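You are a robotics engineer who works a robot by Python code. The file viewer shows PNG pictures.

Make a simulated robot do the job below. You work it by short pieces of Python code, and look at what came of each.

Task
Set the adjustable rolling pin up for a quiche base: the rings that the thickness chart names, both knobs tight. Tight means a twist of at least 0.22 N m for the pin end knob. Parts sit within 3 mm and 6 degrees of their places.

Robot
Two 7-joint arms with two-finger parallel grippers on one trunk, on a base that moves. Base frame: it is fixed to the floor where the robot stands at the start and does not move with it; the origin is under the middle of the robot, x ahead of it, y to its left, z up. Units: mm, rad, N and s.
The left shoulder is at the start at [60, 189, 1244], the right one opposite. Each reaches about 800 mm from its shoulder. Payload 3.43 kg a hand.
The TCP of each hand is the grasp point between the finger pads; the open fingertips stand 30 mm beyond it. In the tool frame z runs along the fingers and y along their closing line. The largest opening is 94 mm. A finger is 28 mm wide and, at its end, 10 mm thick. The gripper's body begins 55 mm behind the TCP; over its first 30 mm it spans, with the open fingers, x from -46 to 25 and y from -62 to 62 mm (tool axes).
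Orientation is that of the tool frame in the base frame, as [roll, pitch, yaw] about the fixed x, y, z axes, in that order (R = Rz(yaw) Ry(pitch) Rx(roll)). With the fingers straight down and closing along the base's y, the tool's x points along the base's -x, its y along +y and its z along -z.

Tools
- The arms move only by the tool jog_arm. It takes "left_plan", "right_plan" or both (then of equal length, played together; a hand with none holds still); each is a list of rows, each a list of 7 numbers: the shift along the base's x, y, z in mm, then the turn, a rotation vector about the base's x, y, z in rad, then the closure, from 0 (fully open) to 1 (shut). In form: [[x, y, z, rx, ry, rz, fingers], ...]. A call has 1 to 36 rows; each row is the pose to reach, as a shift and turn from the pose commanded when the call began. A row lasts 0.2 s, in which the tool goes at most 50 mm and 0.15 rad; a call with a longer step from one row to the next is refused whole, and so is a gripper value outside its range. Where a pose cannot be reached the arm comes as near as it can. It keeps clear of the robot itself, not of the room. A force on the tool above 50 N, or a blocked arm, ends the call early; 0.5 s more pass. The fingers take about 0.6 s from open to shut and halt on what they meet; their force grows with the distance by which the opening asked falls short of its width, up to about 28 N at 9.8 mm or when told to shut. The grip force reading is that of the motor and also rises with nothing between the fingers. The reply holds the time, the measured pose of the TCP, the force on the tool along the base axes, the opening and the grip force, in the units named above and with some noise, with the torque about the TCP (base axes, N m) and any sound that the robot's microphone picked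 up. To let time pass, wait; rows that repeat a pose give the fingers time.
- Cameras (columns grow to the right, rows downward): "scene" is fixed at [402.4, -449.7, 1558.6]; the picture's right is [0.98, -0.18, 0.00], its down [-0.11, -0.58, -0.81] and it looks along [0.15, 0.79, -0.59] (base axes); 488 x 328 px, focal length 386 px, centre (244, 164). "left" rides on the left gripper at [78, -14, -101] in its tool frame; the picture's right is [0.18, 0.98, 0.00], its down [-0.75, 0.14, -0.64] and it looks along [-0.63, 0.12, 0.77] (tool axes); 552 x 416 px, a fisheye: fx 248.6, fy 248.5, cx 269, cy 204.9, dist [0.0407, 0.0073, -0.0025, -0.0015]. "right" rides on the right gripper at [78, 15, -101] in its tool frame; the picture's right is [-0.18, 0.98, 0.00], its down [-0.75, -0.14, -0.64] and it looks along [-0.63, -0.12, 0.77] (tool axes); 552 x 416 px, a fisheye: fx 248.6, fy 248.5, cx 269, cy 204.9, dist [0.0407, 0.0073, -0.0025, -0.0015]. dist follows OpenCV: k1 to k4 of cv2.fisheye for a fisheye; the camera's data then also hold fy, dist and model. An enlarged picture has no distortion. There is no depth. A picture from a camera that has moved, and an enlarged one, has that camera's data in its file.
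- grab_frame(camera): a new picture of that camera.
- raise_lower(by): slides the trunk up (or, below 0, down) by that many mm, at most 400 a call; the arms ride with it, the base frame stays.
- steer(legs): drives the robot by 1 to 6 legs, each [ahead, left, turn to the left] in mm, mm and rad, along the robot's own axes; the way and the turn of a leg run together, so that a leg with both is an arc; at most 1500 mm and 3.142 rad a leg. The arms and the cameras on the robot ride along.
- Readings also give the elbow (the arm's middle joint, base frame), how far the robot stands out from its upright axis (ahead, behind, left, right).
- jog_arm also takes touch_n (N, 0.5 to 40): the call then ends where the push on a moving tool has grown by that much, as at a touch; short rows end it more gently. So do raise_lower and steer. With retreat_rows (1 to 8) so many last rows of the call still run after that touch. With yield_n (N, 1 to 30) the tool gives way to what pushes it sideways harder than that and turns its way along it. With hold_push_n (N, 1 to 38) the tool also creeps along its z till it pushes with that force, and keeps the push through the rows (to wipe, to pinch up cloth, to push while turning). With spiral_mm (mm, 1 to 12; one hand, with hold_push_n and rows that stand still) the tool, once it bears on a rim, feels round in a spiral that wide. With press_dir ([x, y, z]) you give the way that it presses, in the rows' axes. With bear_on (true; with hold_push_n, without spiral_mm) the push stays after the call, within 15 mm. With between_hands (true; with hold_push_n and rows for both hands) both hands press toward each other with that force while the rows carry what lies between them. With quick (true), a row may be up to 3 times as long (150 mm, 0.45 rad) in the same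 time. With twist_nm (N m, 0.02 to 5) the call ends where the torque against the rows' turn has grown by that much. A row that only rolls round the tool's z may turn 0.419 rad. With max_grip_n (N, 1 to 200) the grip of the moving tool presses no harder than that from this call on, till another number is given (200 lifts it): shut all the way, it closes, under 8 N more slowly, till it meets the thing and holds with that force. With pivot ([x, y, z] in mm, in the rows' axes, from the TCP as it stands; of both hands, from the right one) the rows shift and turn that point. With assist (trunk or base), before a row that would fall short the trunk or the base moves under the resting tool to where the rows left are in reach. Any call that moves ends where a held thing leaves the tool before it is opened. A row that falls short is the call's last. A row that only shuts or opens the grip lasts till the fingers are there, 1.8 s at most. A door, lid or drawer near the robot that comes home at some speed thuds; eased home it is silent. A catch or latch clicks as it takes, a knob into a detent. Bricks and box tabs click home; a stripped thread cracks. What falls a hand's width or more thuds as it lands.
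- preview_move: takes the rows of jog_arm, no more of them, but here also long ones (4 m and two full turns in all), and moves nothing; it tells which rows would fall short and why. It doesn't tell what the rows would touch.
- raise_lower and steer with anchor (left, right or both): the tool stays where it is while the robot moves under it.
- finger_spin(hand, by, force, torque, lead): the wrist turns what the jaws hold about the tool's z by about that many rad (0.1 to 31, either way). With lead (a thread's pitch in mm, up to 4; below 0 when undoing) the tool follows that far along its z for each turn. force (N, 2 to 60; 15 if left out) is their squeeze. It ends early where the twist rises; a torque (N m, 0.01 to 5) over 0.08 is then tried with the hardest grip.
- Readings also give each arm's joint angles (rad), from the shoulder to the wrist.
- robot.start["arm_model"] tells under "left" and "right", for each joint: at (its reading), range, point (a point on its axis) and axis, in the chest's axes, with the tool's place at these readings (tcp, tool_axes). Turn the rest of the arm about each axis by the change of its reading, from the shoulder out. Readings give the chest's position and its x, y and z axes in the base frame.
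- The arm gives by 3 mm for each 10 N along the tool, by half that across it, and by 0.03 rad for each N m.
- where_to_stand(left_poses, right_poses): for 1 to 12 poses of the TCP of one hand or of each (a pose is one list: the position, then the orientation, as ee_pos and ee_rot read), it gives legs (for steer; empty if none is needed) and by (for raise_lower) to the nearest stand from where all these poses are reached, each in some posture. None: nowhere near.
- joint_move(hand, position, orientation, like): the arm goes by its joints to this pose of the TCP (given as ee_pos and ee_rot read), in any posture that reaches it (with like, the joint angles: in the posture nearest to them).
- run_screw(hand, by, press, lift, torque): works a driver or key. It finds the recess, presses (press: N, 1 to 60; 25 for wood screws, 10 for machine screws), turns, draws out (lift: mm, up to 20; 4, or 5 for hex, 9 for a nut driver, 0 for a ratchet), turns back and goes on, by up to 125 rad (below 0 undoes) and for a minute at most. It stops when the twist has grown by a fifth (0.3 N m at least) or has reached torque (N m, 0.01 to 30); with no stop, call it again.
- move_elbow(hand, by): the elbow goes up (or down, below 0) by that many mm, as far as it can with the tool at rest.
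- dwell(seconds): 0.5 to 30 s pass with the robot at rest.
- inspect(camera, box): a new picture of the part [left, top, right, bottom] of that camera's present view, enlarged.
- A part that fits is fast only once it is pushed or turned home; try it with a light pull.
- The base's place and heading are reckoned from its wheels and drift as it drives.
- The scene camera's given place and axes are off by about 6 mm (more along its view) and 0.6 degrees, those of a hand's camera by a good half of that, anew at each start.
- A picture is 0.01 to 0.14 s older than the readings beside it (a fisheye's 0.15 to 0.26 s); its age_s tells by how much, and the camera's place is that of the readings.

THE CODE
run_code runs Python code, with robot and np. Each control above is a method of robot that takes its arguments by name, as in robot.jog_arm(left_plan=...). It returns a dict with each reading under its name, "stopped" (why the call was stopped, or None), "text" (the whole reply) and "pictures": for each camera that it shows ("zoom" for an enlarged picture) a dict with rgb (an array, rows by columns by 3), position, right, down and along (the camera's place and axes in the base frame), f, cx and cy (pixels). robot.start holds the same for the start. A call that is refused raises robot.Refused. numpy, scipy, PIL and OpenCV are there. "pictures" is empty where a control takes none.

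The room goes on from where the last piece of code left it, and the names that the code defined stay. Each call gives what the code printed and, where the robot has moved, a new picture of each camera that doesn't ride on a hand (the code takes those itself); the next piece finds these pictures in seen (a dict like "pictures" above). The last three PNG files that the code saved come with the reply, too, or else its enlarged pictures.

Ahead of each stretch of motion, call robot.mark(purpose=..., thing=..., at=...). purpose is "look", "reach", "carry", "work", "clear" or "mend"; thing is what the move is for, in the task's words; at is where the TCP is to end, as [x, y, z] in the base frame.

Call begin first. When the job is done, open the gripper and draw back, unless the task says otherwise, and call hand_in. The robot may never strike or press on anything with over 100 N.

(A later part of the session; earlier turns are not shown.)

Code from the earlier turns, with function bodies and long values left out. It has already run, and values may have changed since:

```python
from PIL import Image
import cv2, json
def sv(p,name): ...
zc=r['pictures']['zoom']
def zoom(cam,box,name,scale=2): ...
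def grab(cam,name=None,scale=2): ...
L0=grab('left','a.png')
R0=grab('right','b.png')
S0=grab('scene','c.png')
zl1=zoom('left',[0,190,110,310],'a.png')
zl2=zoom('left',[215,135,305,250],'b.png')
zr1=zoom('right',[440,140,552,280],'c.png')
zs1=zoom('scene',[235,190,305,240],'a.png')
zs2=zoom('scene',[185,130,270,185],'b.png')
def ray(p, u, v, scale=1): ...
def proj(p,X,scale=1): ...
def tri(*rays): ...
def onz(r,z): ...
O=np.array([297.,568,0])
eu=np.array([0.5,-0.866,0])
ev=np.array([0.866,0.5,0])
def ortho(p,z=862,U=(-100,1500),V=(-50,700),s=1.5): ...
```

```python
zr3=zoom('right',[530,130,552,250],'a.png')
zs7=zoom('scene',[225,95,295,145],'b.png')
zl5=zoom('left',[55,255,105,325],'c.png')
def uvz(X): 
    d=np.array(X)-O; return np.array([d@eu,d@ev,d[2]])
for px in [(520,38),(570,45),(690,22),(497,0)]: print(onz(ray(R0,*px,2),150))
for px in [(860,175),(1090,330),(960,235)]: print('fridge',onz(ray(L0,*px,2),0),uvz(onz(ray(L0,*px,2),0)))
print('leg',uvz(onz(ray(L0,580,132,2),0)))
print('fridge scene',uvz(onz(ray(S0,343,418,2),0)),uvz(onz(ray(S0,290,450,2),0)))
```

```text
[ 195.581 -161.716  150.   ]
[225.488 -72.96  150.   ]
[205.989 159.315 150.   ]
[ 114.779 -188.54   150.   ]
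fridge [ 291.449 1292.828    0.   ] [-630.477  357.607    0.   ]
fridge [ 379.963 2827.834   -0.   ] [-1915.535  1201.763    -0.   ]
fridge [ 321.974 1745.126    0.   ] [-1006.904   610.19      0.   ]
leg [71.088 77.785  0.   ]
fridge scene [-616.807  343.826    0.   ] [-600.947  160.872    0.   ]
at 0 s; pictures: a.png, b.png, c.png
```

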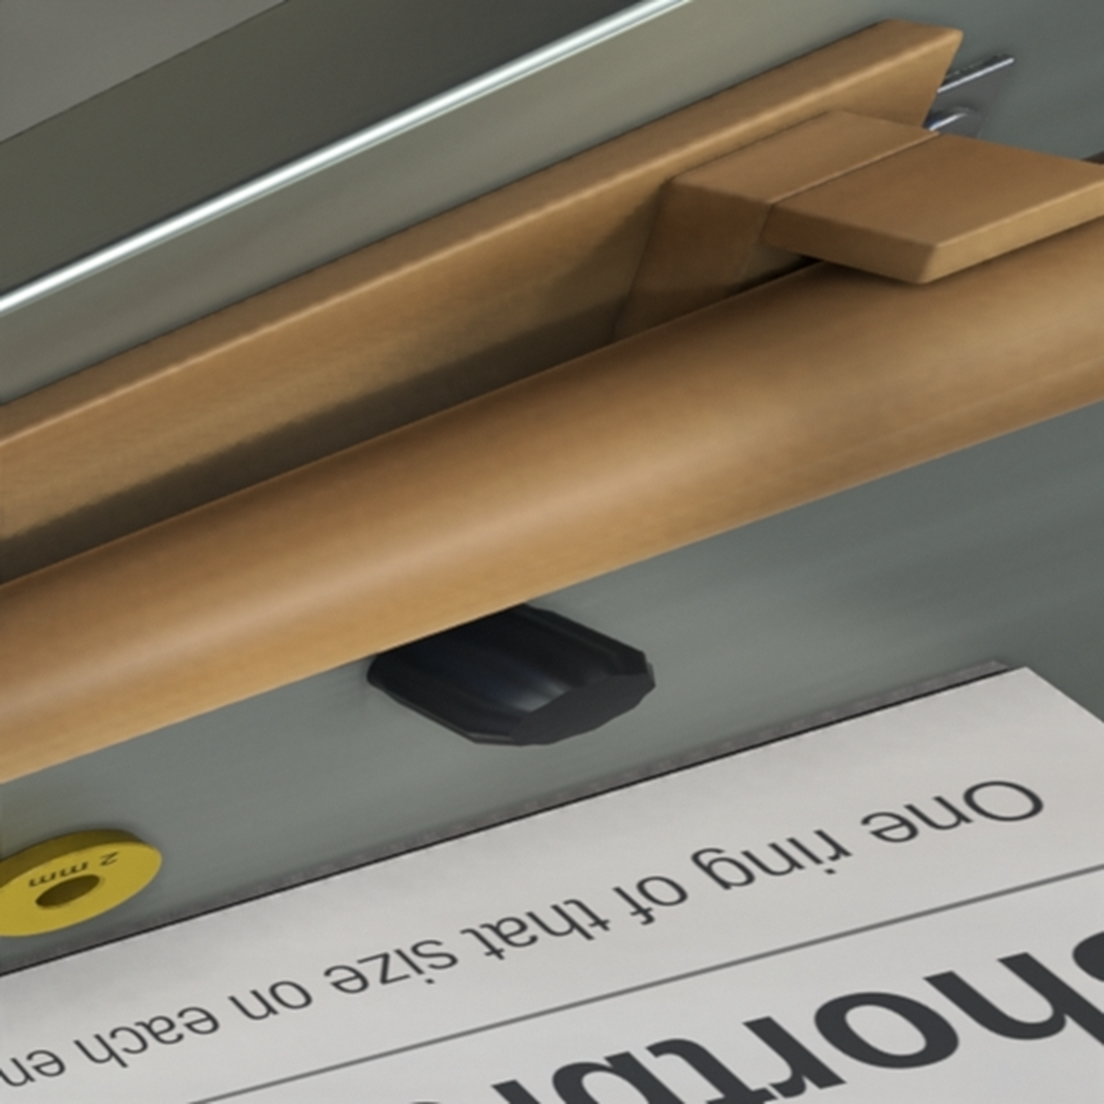

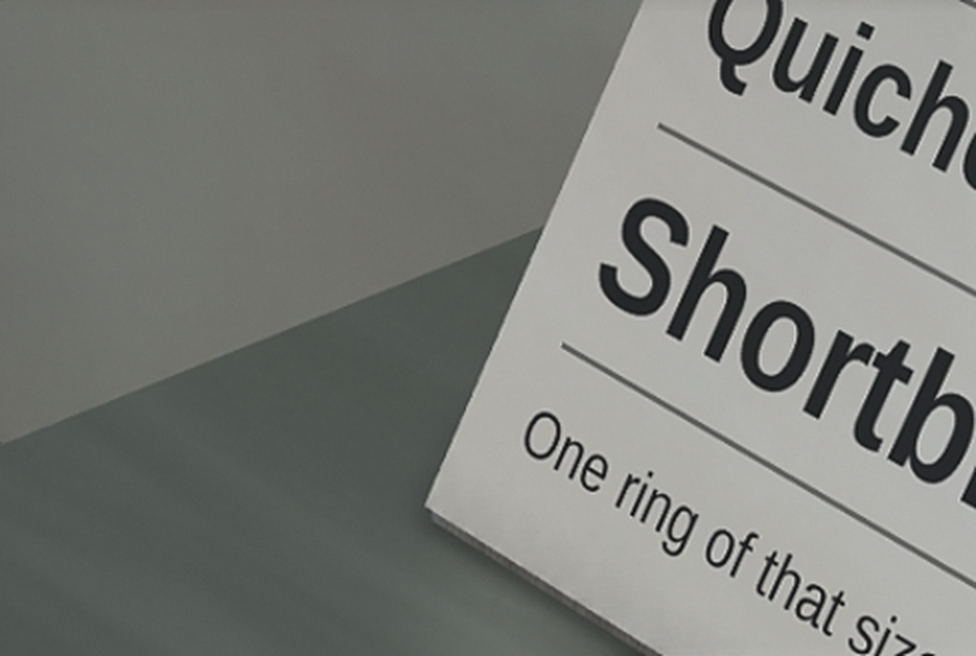

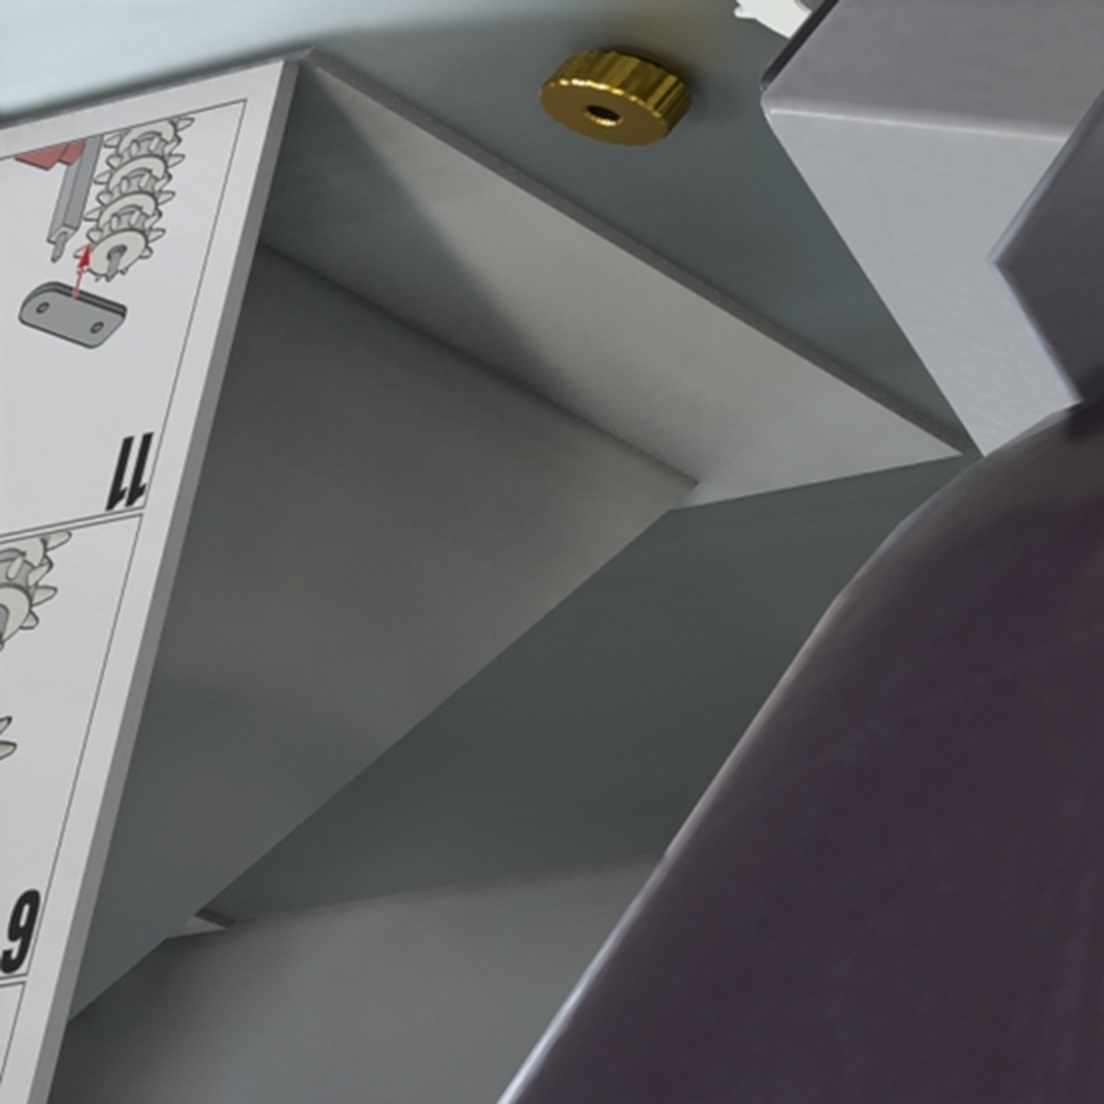

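```python
z=zoom('left',[0,205,4,335],'a.png'); zl6=z
z=zoom('right',[0,290,12,350],'b.png')
z=zoom('right',[548,90,552,280],'c.png')
```

```text
at 0 s; pictures: a.png, b.png, c.png
```

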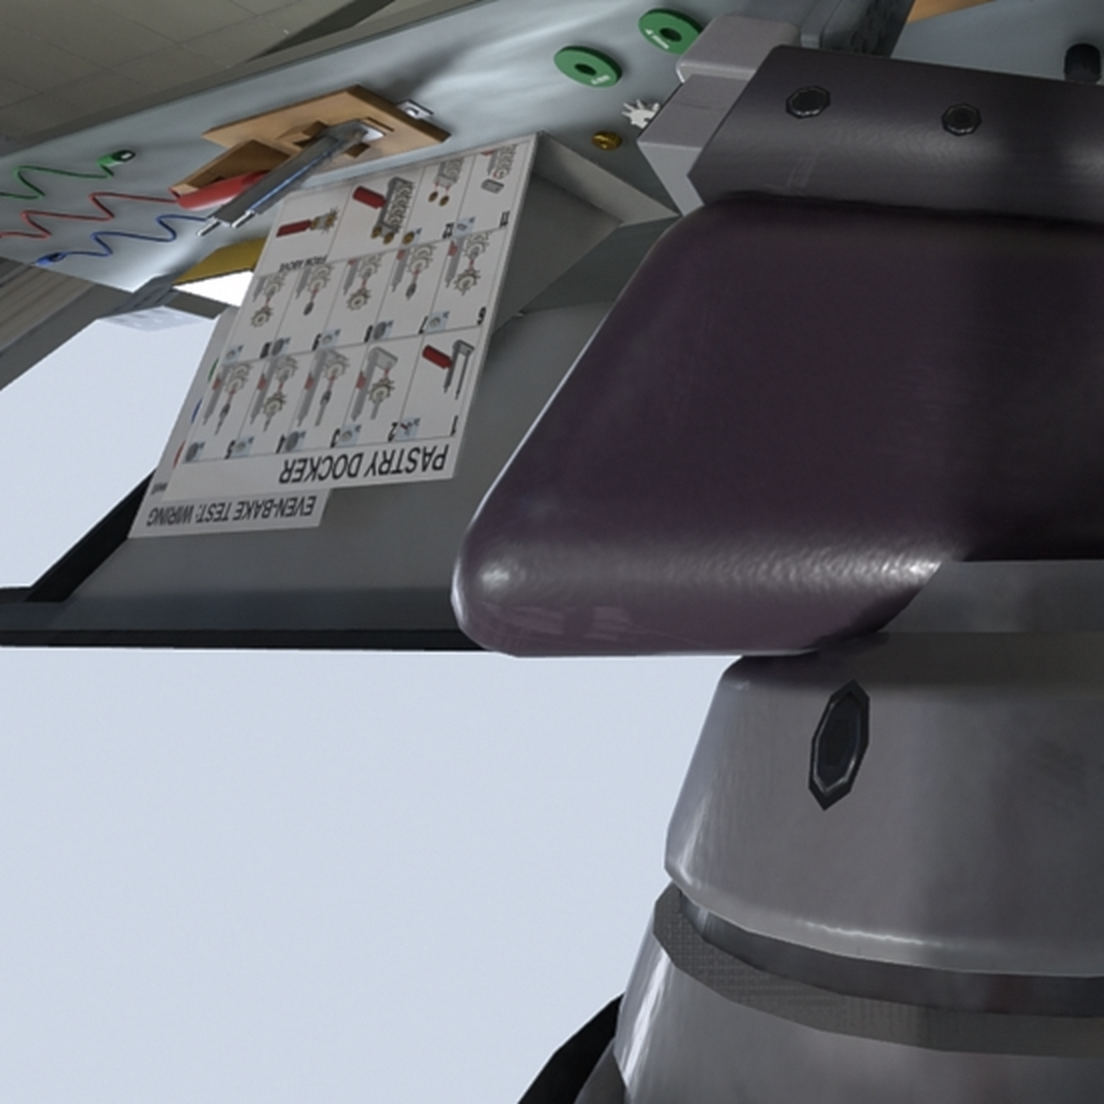

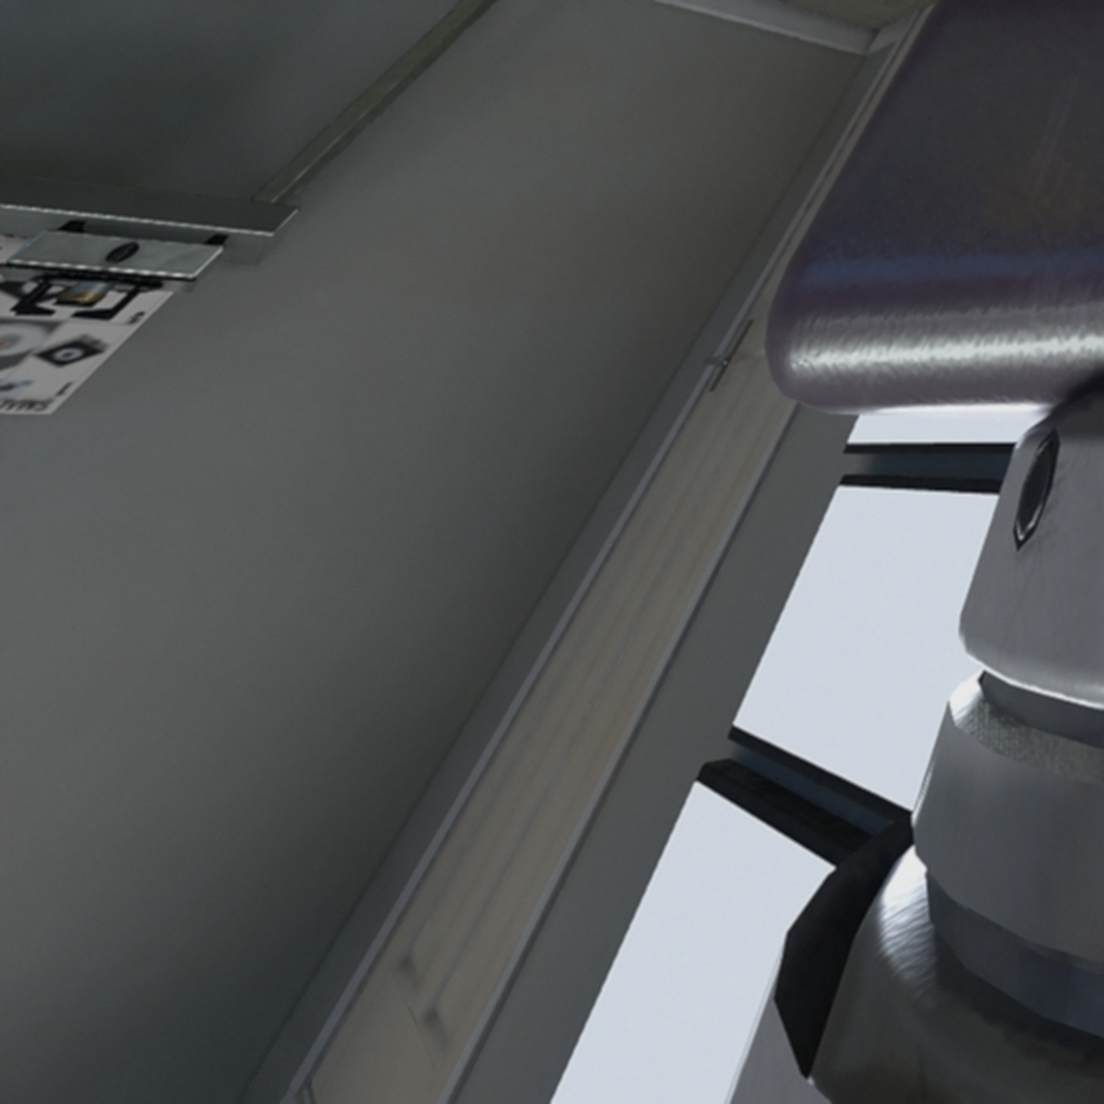

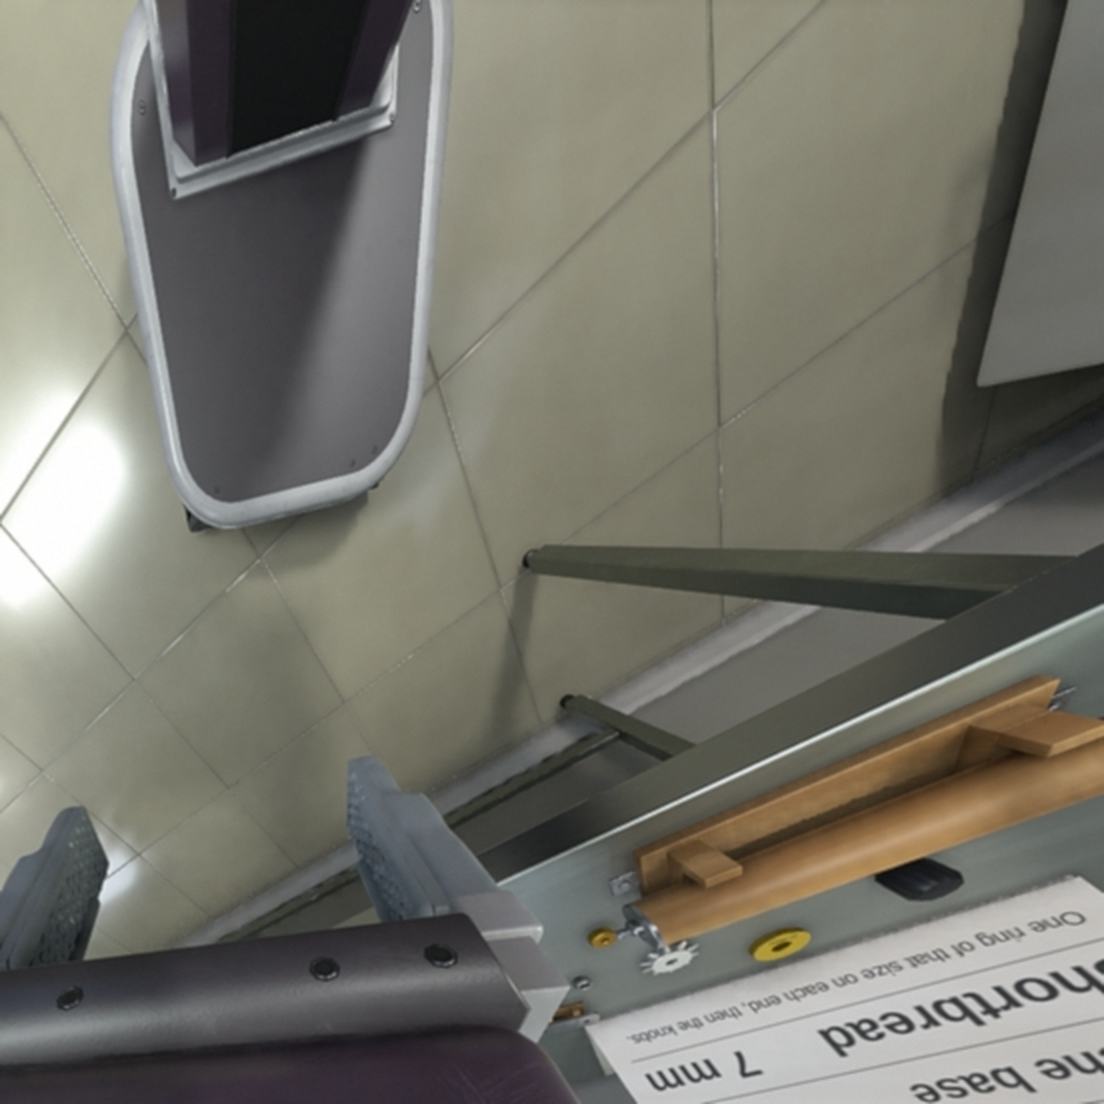

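```python
from scipy.spatial.transform import Rotation as Rot
from scipy.optimize import least_squares
AM=robot.start['arm_model']
def rodr(a,t):
    K=np.array([[0,-a[2],a[1]],[a[2],0,-a[0]],[-a[1],a[0],0]]); return np.eye(3)+np.sin(t)*K+(1-np.cos(t))*K@K
MD={h:dict(at=np.array(AM[h]['at']),P=np.array(AM[h]['point']),A=np.array(AM[h]['axis'])/np.linalg.norm(AM[h]['axis'],axis=1)[:,None],rng=np.array(AM[h]['range']),tcp=np.array(AM[h]['tcp']),R=np.array(AM[h]['tool_axes']).T) for h in ('left','right')}
def fk(h,q,pts=False):
    m=MD[h];R=np.eye(3);t=np.zeros(3);P=[]
    for i in range(7):
        P.append(R@m['P'][i]+t)
        Ri=rodr(m['A'][i],q[i]-m['at'][i]); ti=m['P'][i]-Ri@m['P'][i]
        t=R@ti+t;R=R@Ri
    if pts: return R@m['tcp']+t,R@m['R'],np.array(P)
    return R@m['tcp']+t,R@m['R']
def ik(h,p,R,q0,margin=0.03,w=0.3):
    m=MD[h];lo=m['rng'][:,0]+margin;hi=m['rng'][:,1]-margin
    q0=np.clip(q0,lo+1e-4,hi-1e-4)
    def f(q):
        a,B=fk(h,q); return np.r_[a-p,200*Rot.from_matrix(B@R.T).as_rotvec(),w*(q-q0)]
    s=least_squares(f,q0,bounds=(lo,hi),max_nfev=80)
    return s.x,np.linalg.norm(s.fun[:6])
def frame(z,x):
    z=np.array(z,float);z/=np.linalg.norm(z);x=np.array(x,float);x-=z*(x@z);x/=np.linalg.norm(x);return np.stack([x,np.cross(z,x),z],1)
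# chest frame when facing the table: x=v, y=-u
def C(u,v,z,b): return np.array([v-b[1],-(u-b[0]),z-b[2]])
qL=MD['left']['at'];qR=MD['right']['at']
DOWN=frame([0,0,-1],[-1,0,0])
for b in [(380,-230,1244),(380,-230,1320)]:
    print('base',b)
    for n,P in dict(g1=(570,67,891),g2=(685,77,891),k1=(243,213,900),k2=(55,430,900),top=(300,30,1200),top2=(300,30,1260),top3=(460,30,1200)).items():
        for h in ('left','right'):
            q,e=ik(h,C(*P,b),DOWN,MD[h]['at']); print(n,h,q,round(e,1))
```

```text
base (380, -230, 1244)
g1 left [-1.009  1.042  0.306  1.351  0.003  0.442  1.007] 0.0
g1 right [ 0.001  0.467  0.997  1.787  0.007 -0.109 -0.008] 0.0
g2 left [-1.105  1.484 -0.009  0.775  0.001  0.891  1.104] 0.0
g2 right [ 0.435  0.582  0.832  1.767  0.026 -0.039 -0.462] 0.0
k1 left [-0.132  0.861  0.442  1.572  0.003  0.267  0.129] 0.0
k1 right [-0.705  1.162  0.281  1.022 -0.     0.678  0.705] 0.0
k2 left [ 0.224  1.685 -0.215  0.615  0.001  0.93  -0.225] 31.6
k2 right [-0.708  1.8   -0.215  0.343 -0.     0.739  0.708] 154.8
top left [-0.492 -0.207  0.212  2.291  0.001  0.845  0.491] 0.0
top right [-0.93   0.065  0.298  1.849  0.     0.93   0.93 ] 0.0
top2 left [-0.491 -0.108 -0.215  2.453  0.001  0.93   0.491] 21.9
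top2 right [-0.93   0.196 -0.215  2.127  0.     0.93   0.93 ] 24.6
top3 left [-0.926  0.116  0.193  1.92   0.001  0.913  0.925] 0.0
top3 right [-0.5   -0.284  0.349  2.208 -0.     0.87   0.5  ] 0.0
base (380, -230, 1320)
g1 left [-1.009  1.283  0.275  1.192  0.003  0.391  1.006] 0.0
g1 right [ 0.001  0.78   0.992  1.58   0.004 -0.209 -0.005] 0.0
g2 left [-1.105  1.865 -0.215  0.547  0.001  0.93   1.104] 3.5
g2 right [ 0.436  0.837  0.884  1.535  0.009 -0.114 -0.445] 0.0
k1 left [-0.132  1.102  0.432  1.415  0.004  0.193  0.128] 0.0
k1 right [-0.705  1.424  0.206  0.866 -0.     0.647  0.705] 0.0
k2 left [ 0.224  1.919 -0.215  0.362  0.001  0.93  -0.224] 43.2
k2 right [-0.708  1.904 -0.215  0.342 -0.     0.62   0.708] 171.7
top left [-0.492 -0.083  0.358  2.345  0.002  0.522  0.49 ] 0.0
top right [-0.93   0.102  0.507  1.83   0.     0.704  0.93 ] 0.0
top2 left [-0.492 -0.186  0.239  2.31   0.002  0.778  0.491] 0.0
top2 right [-0.93   0.027  0.419  1.802  0.     0.894  0.93 ] 0.0
top3 left [-0.927  0.211  0.301  1.967  0.002  0.661  0.925] 0.0
top3 right [-0.5   -0.22   0.571  2.213 -0.     0.579  0.5  ] 0.0
at 0 s; pictures: none, as the robot has not moved
```

```python
robot.mark(purpose='reach',thing='rolling pin',at=[342,656,1184])
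r=robot.raise_lower(by=70); print(r['stopped'])
r=robot.steer(legs=[[304,45,0.515]]); print(r['text']); ST=r
L1=grab('left','a.png');R1=grab('right','b.png')
```

```text
None
clock: 4.0
left_ee_pos: [346.9, 659.4, 1183.9]
left_ee_rot: [-3.139, -0.002, -2.623]
left_force: [0.9, -0.4, 0.4]
left_torque: [0.02, -0.03, -0.01]
left_opening: 94.1
left_grip_force: 0.1
left_joint angles: [0.749, 0.291, 0.29, 1.887, -0.002, 0.675, -0.749]
left_elbow: [285.9, 473.0, 1580.3]
right_ee_pos: [629.6, 149.6, 1148.7]
right_ee_rot: [-3.139, -0.003, -2.621]
right_force: [0.4, 0.7, -1.0]
right_torque: [-0.03, -0.02, -0.05]
right_opening: 94.1
right_grip_force: 0.0
right_joint angles: [-0.148, -0.051, 0.651, 2.098, -0.002, 0.445, 0.15]
right_elbow: [512.7, 58.4, 1583.2]
trunk travel left (down, up): [-886.0, 104.0]
robot x, y, heading: [283.1, 124.1, 0.52]
stands out: [379.0, 254.0, 496.0, 262.0]
chest position: [282.8, 125.9, 1312.9]
chest axes: [[0.8682, 0.4962, -0.0021], [-0.4962, 0.8682, -0.0011], [0.0012, 0.002, 1.0]]
at 4 s; pictures: scene, a.png, b.png
```

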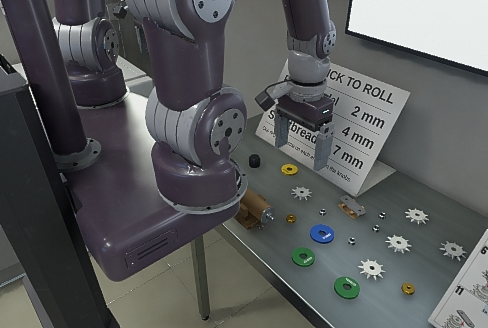

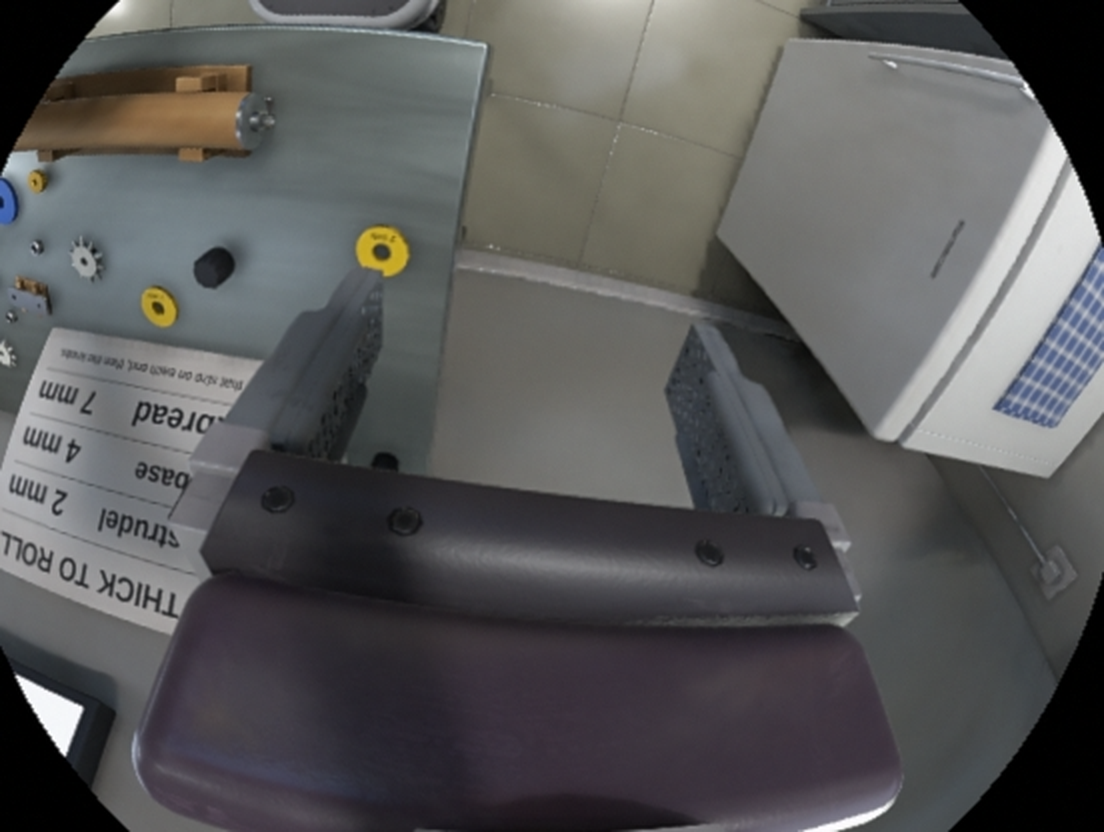

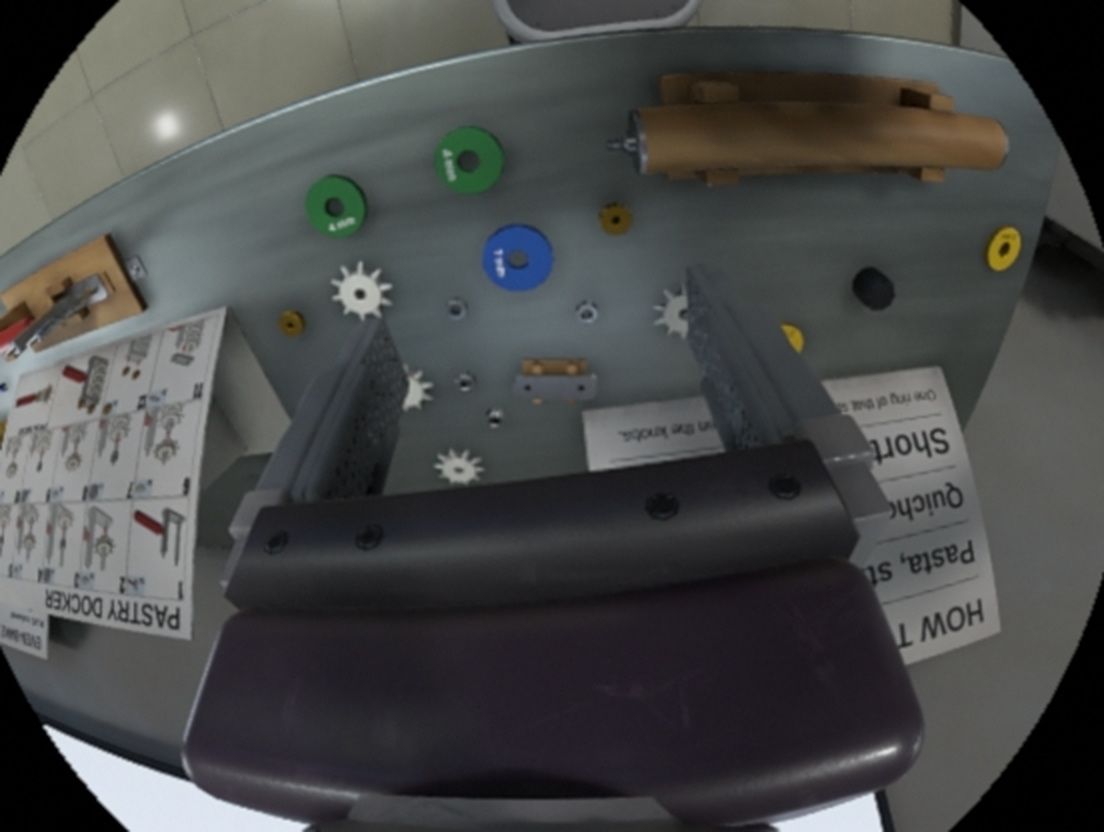

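```python
a1=zoom('left',[150,190,230,260],'a.png')
a2=zoom('left',[65,20,150,100],'b.png')
a3=zoom('right',[295,30,380,120],'c.png')
```

```text
at 4 s; pictures: a.png, b.png, c.png
```

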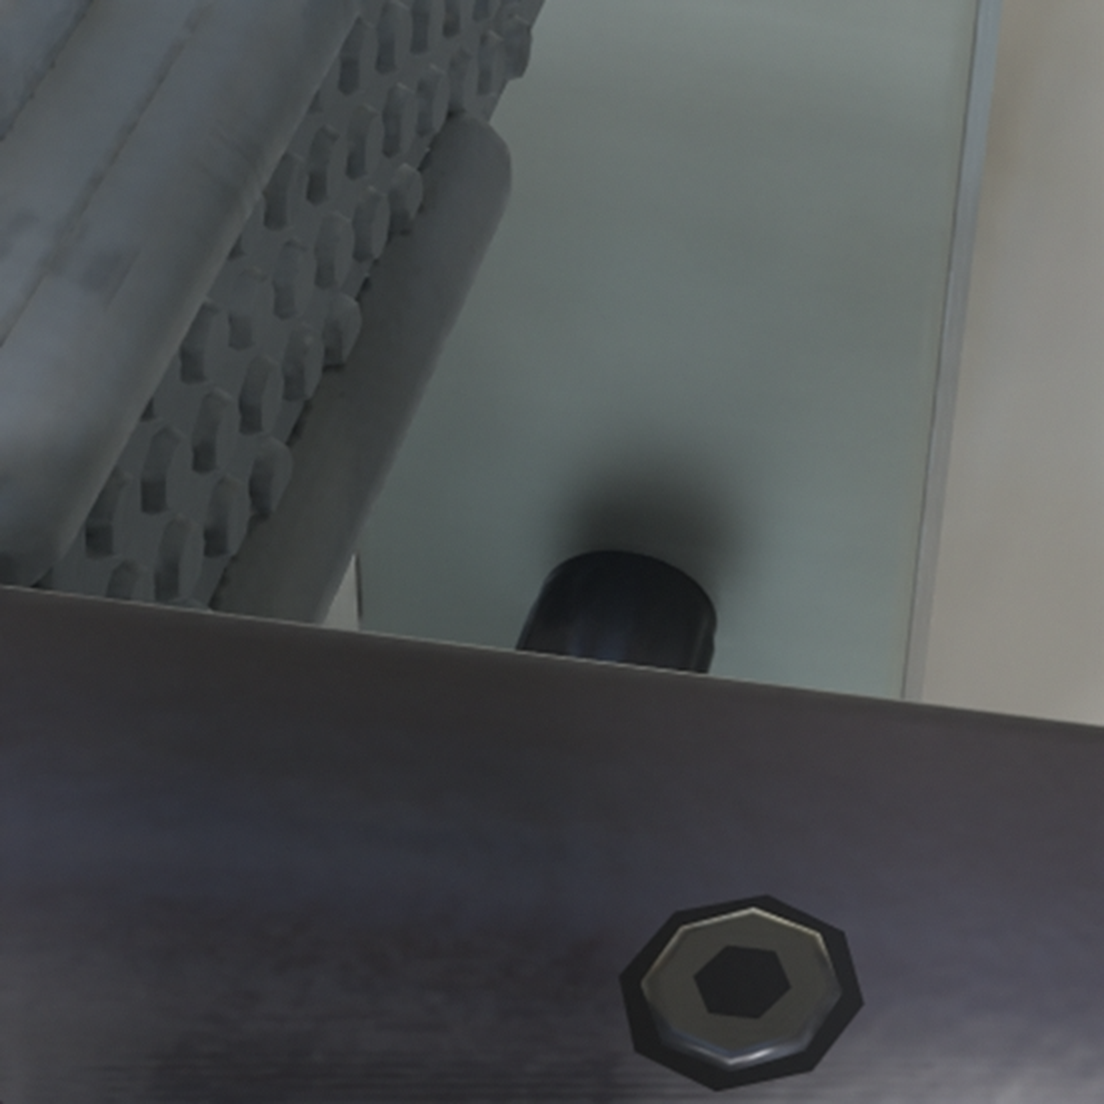

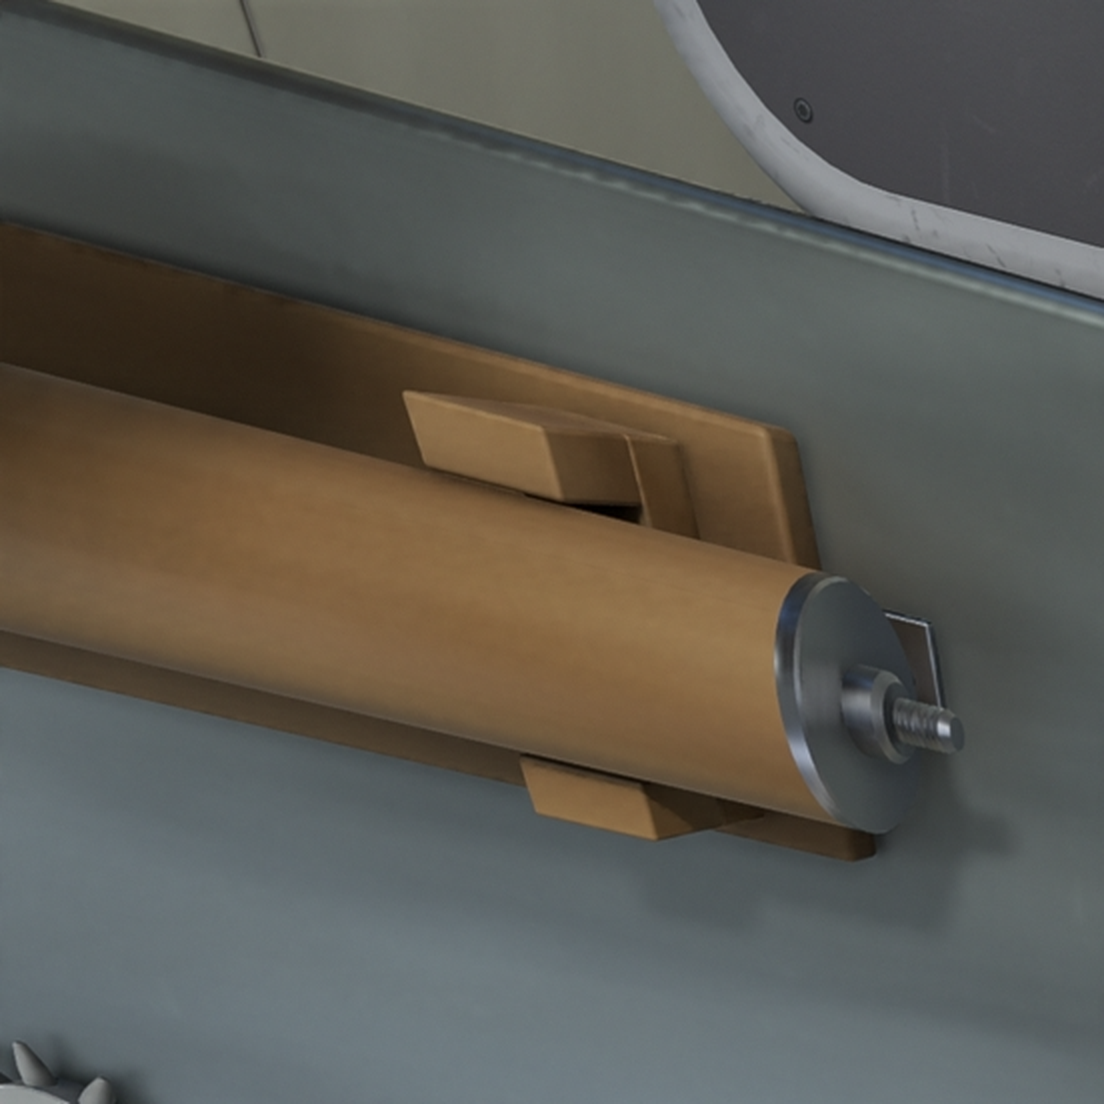

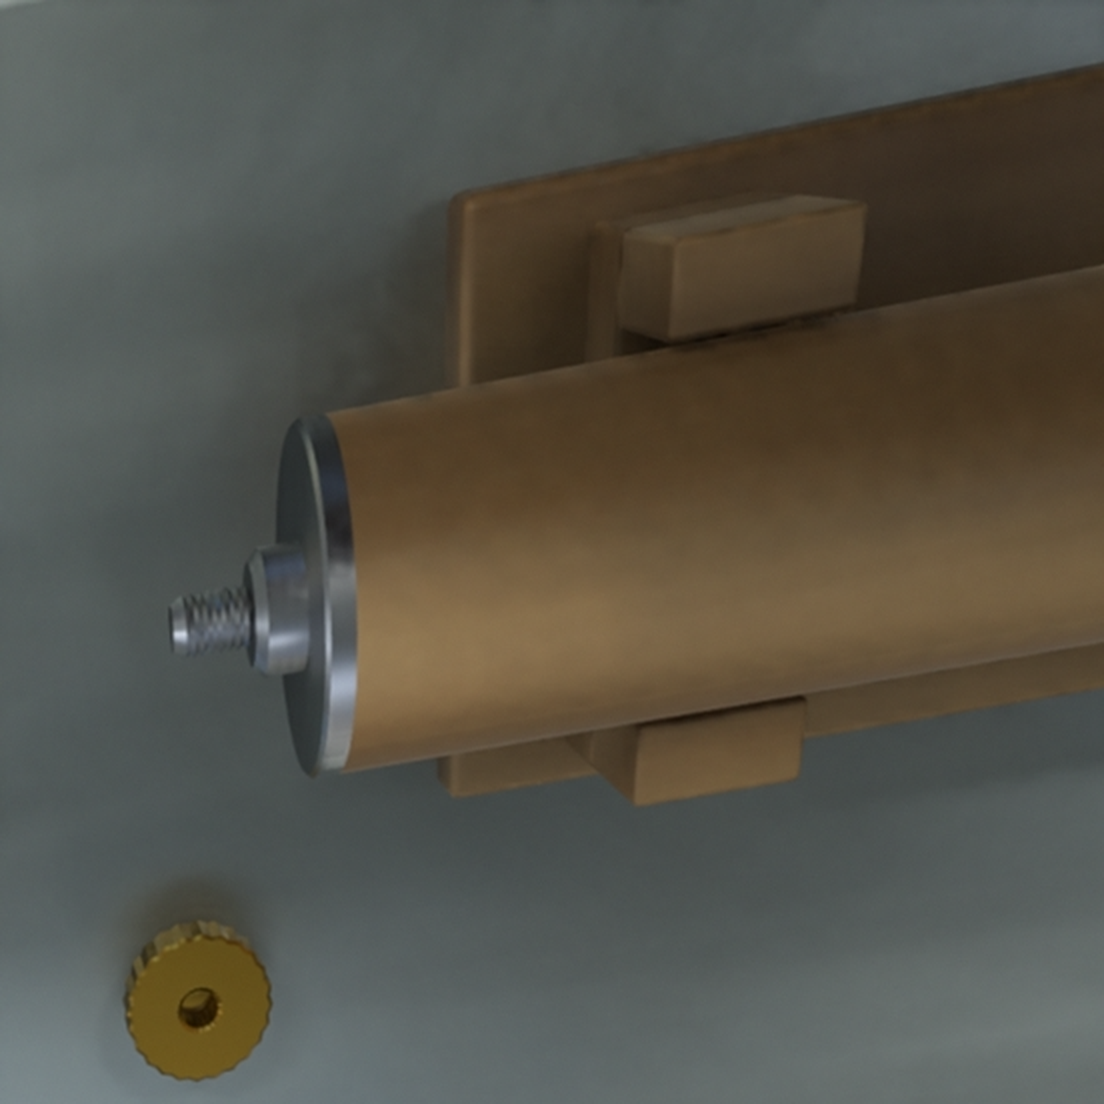

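```python
a4=zoom('left',[65,100,145,175],'a.png')
a5=zoom('right',[420,35,520,160],'b.png')
a6=zoom('right',[148,55,258,130],'c.png')
```

```text
at 4 s; pictures: a.png, b.png, c.png
```

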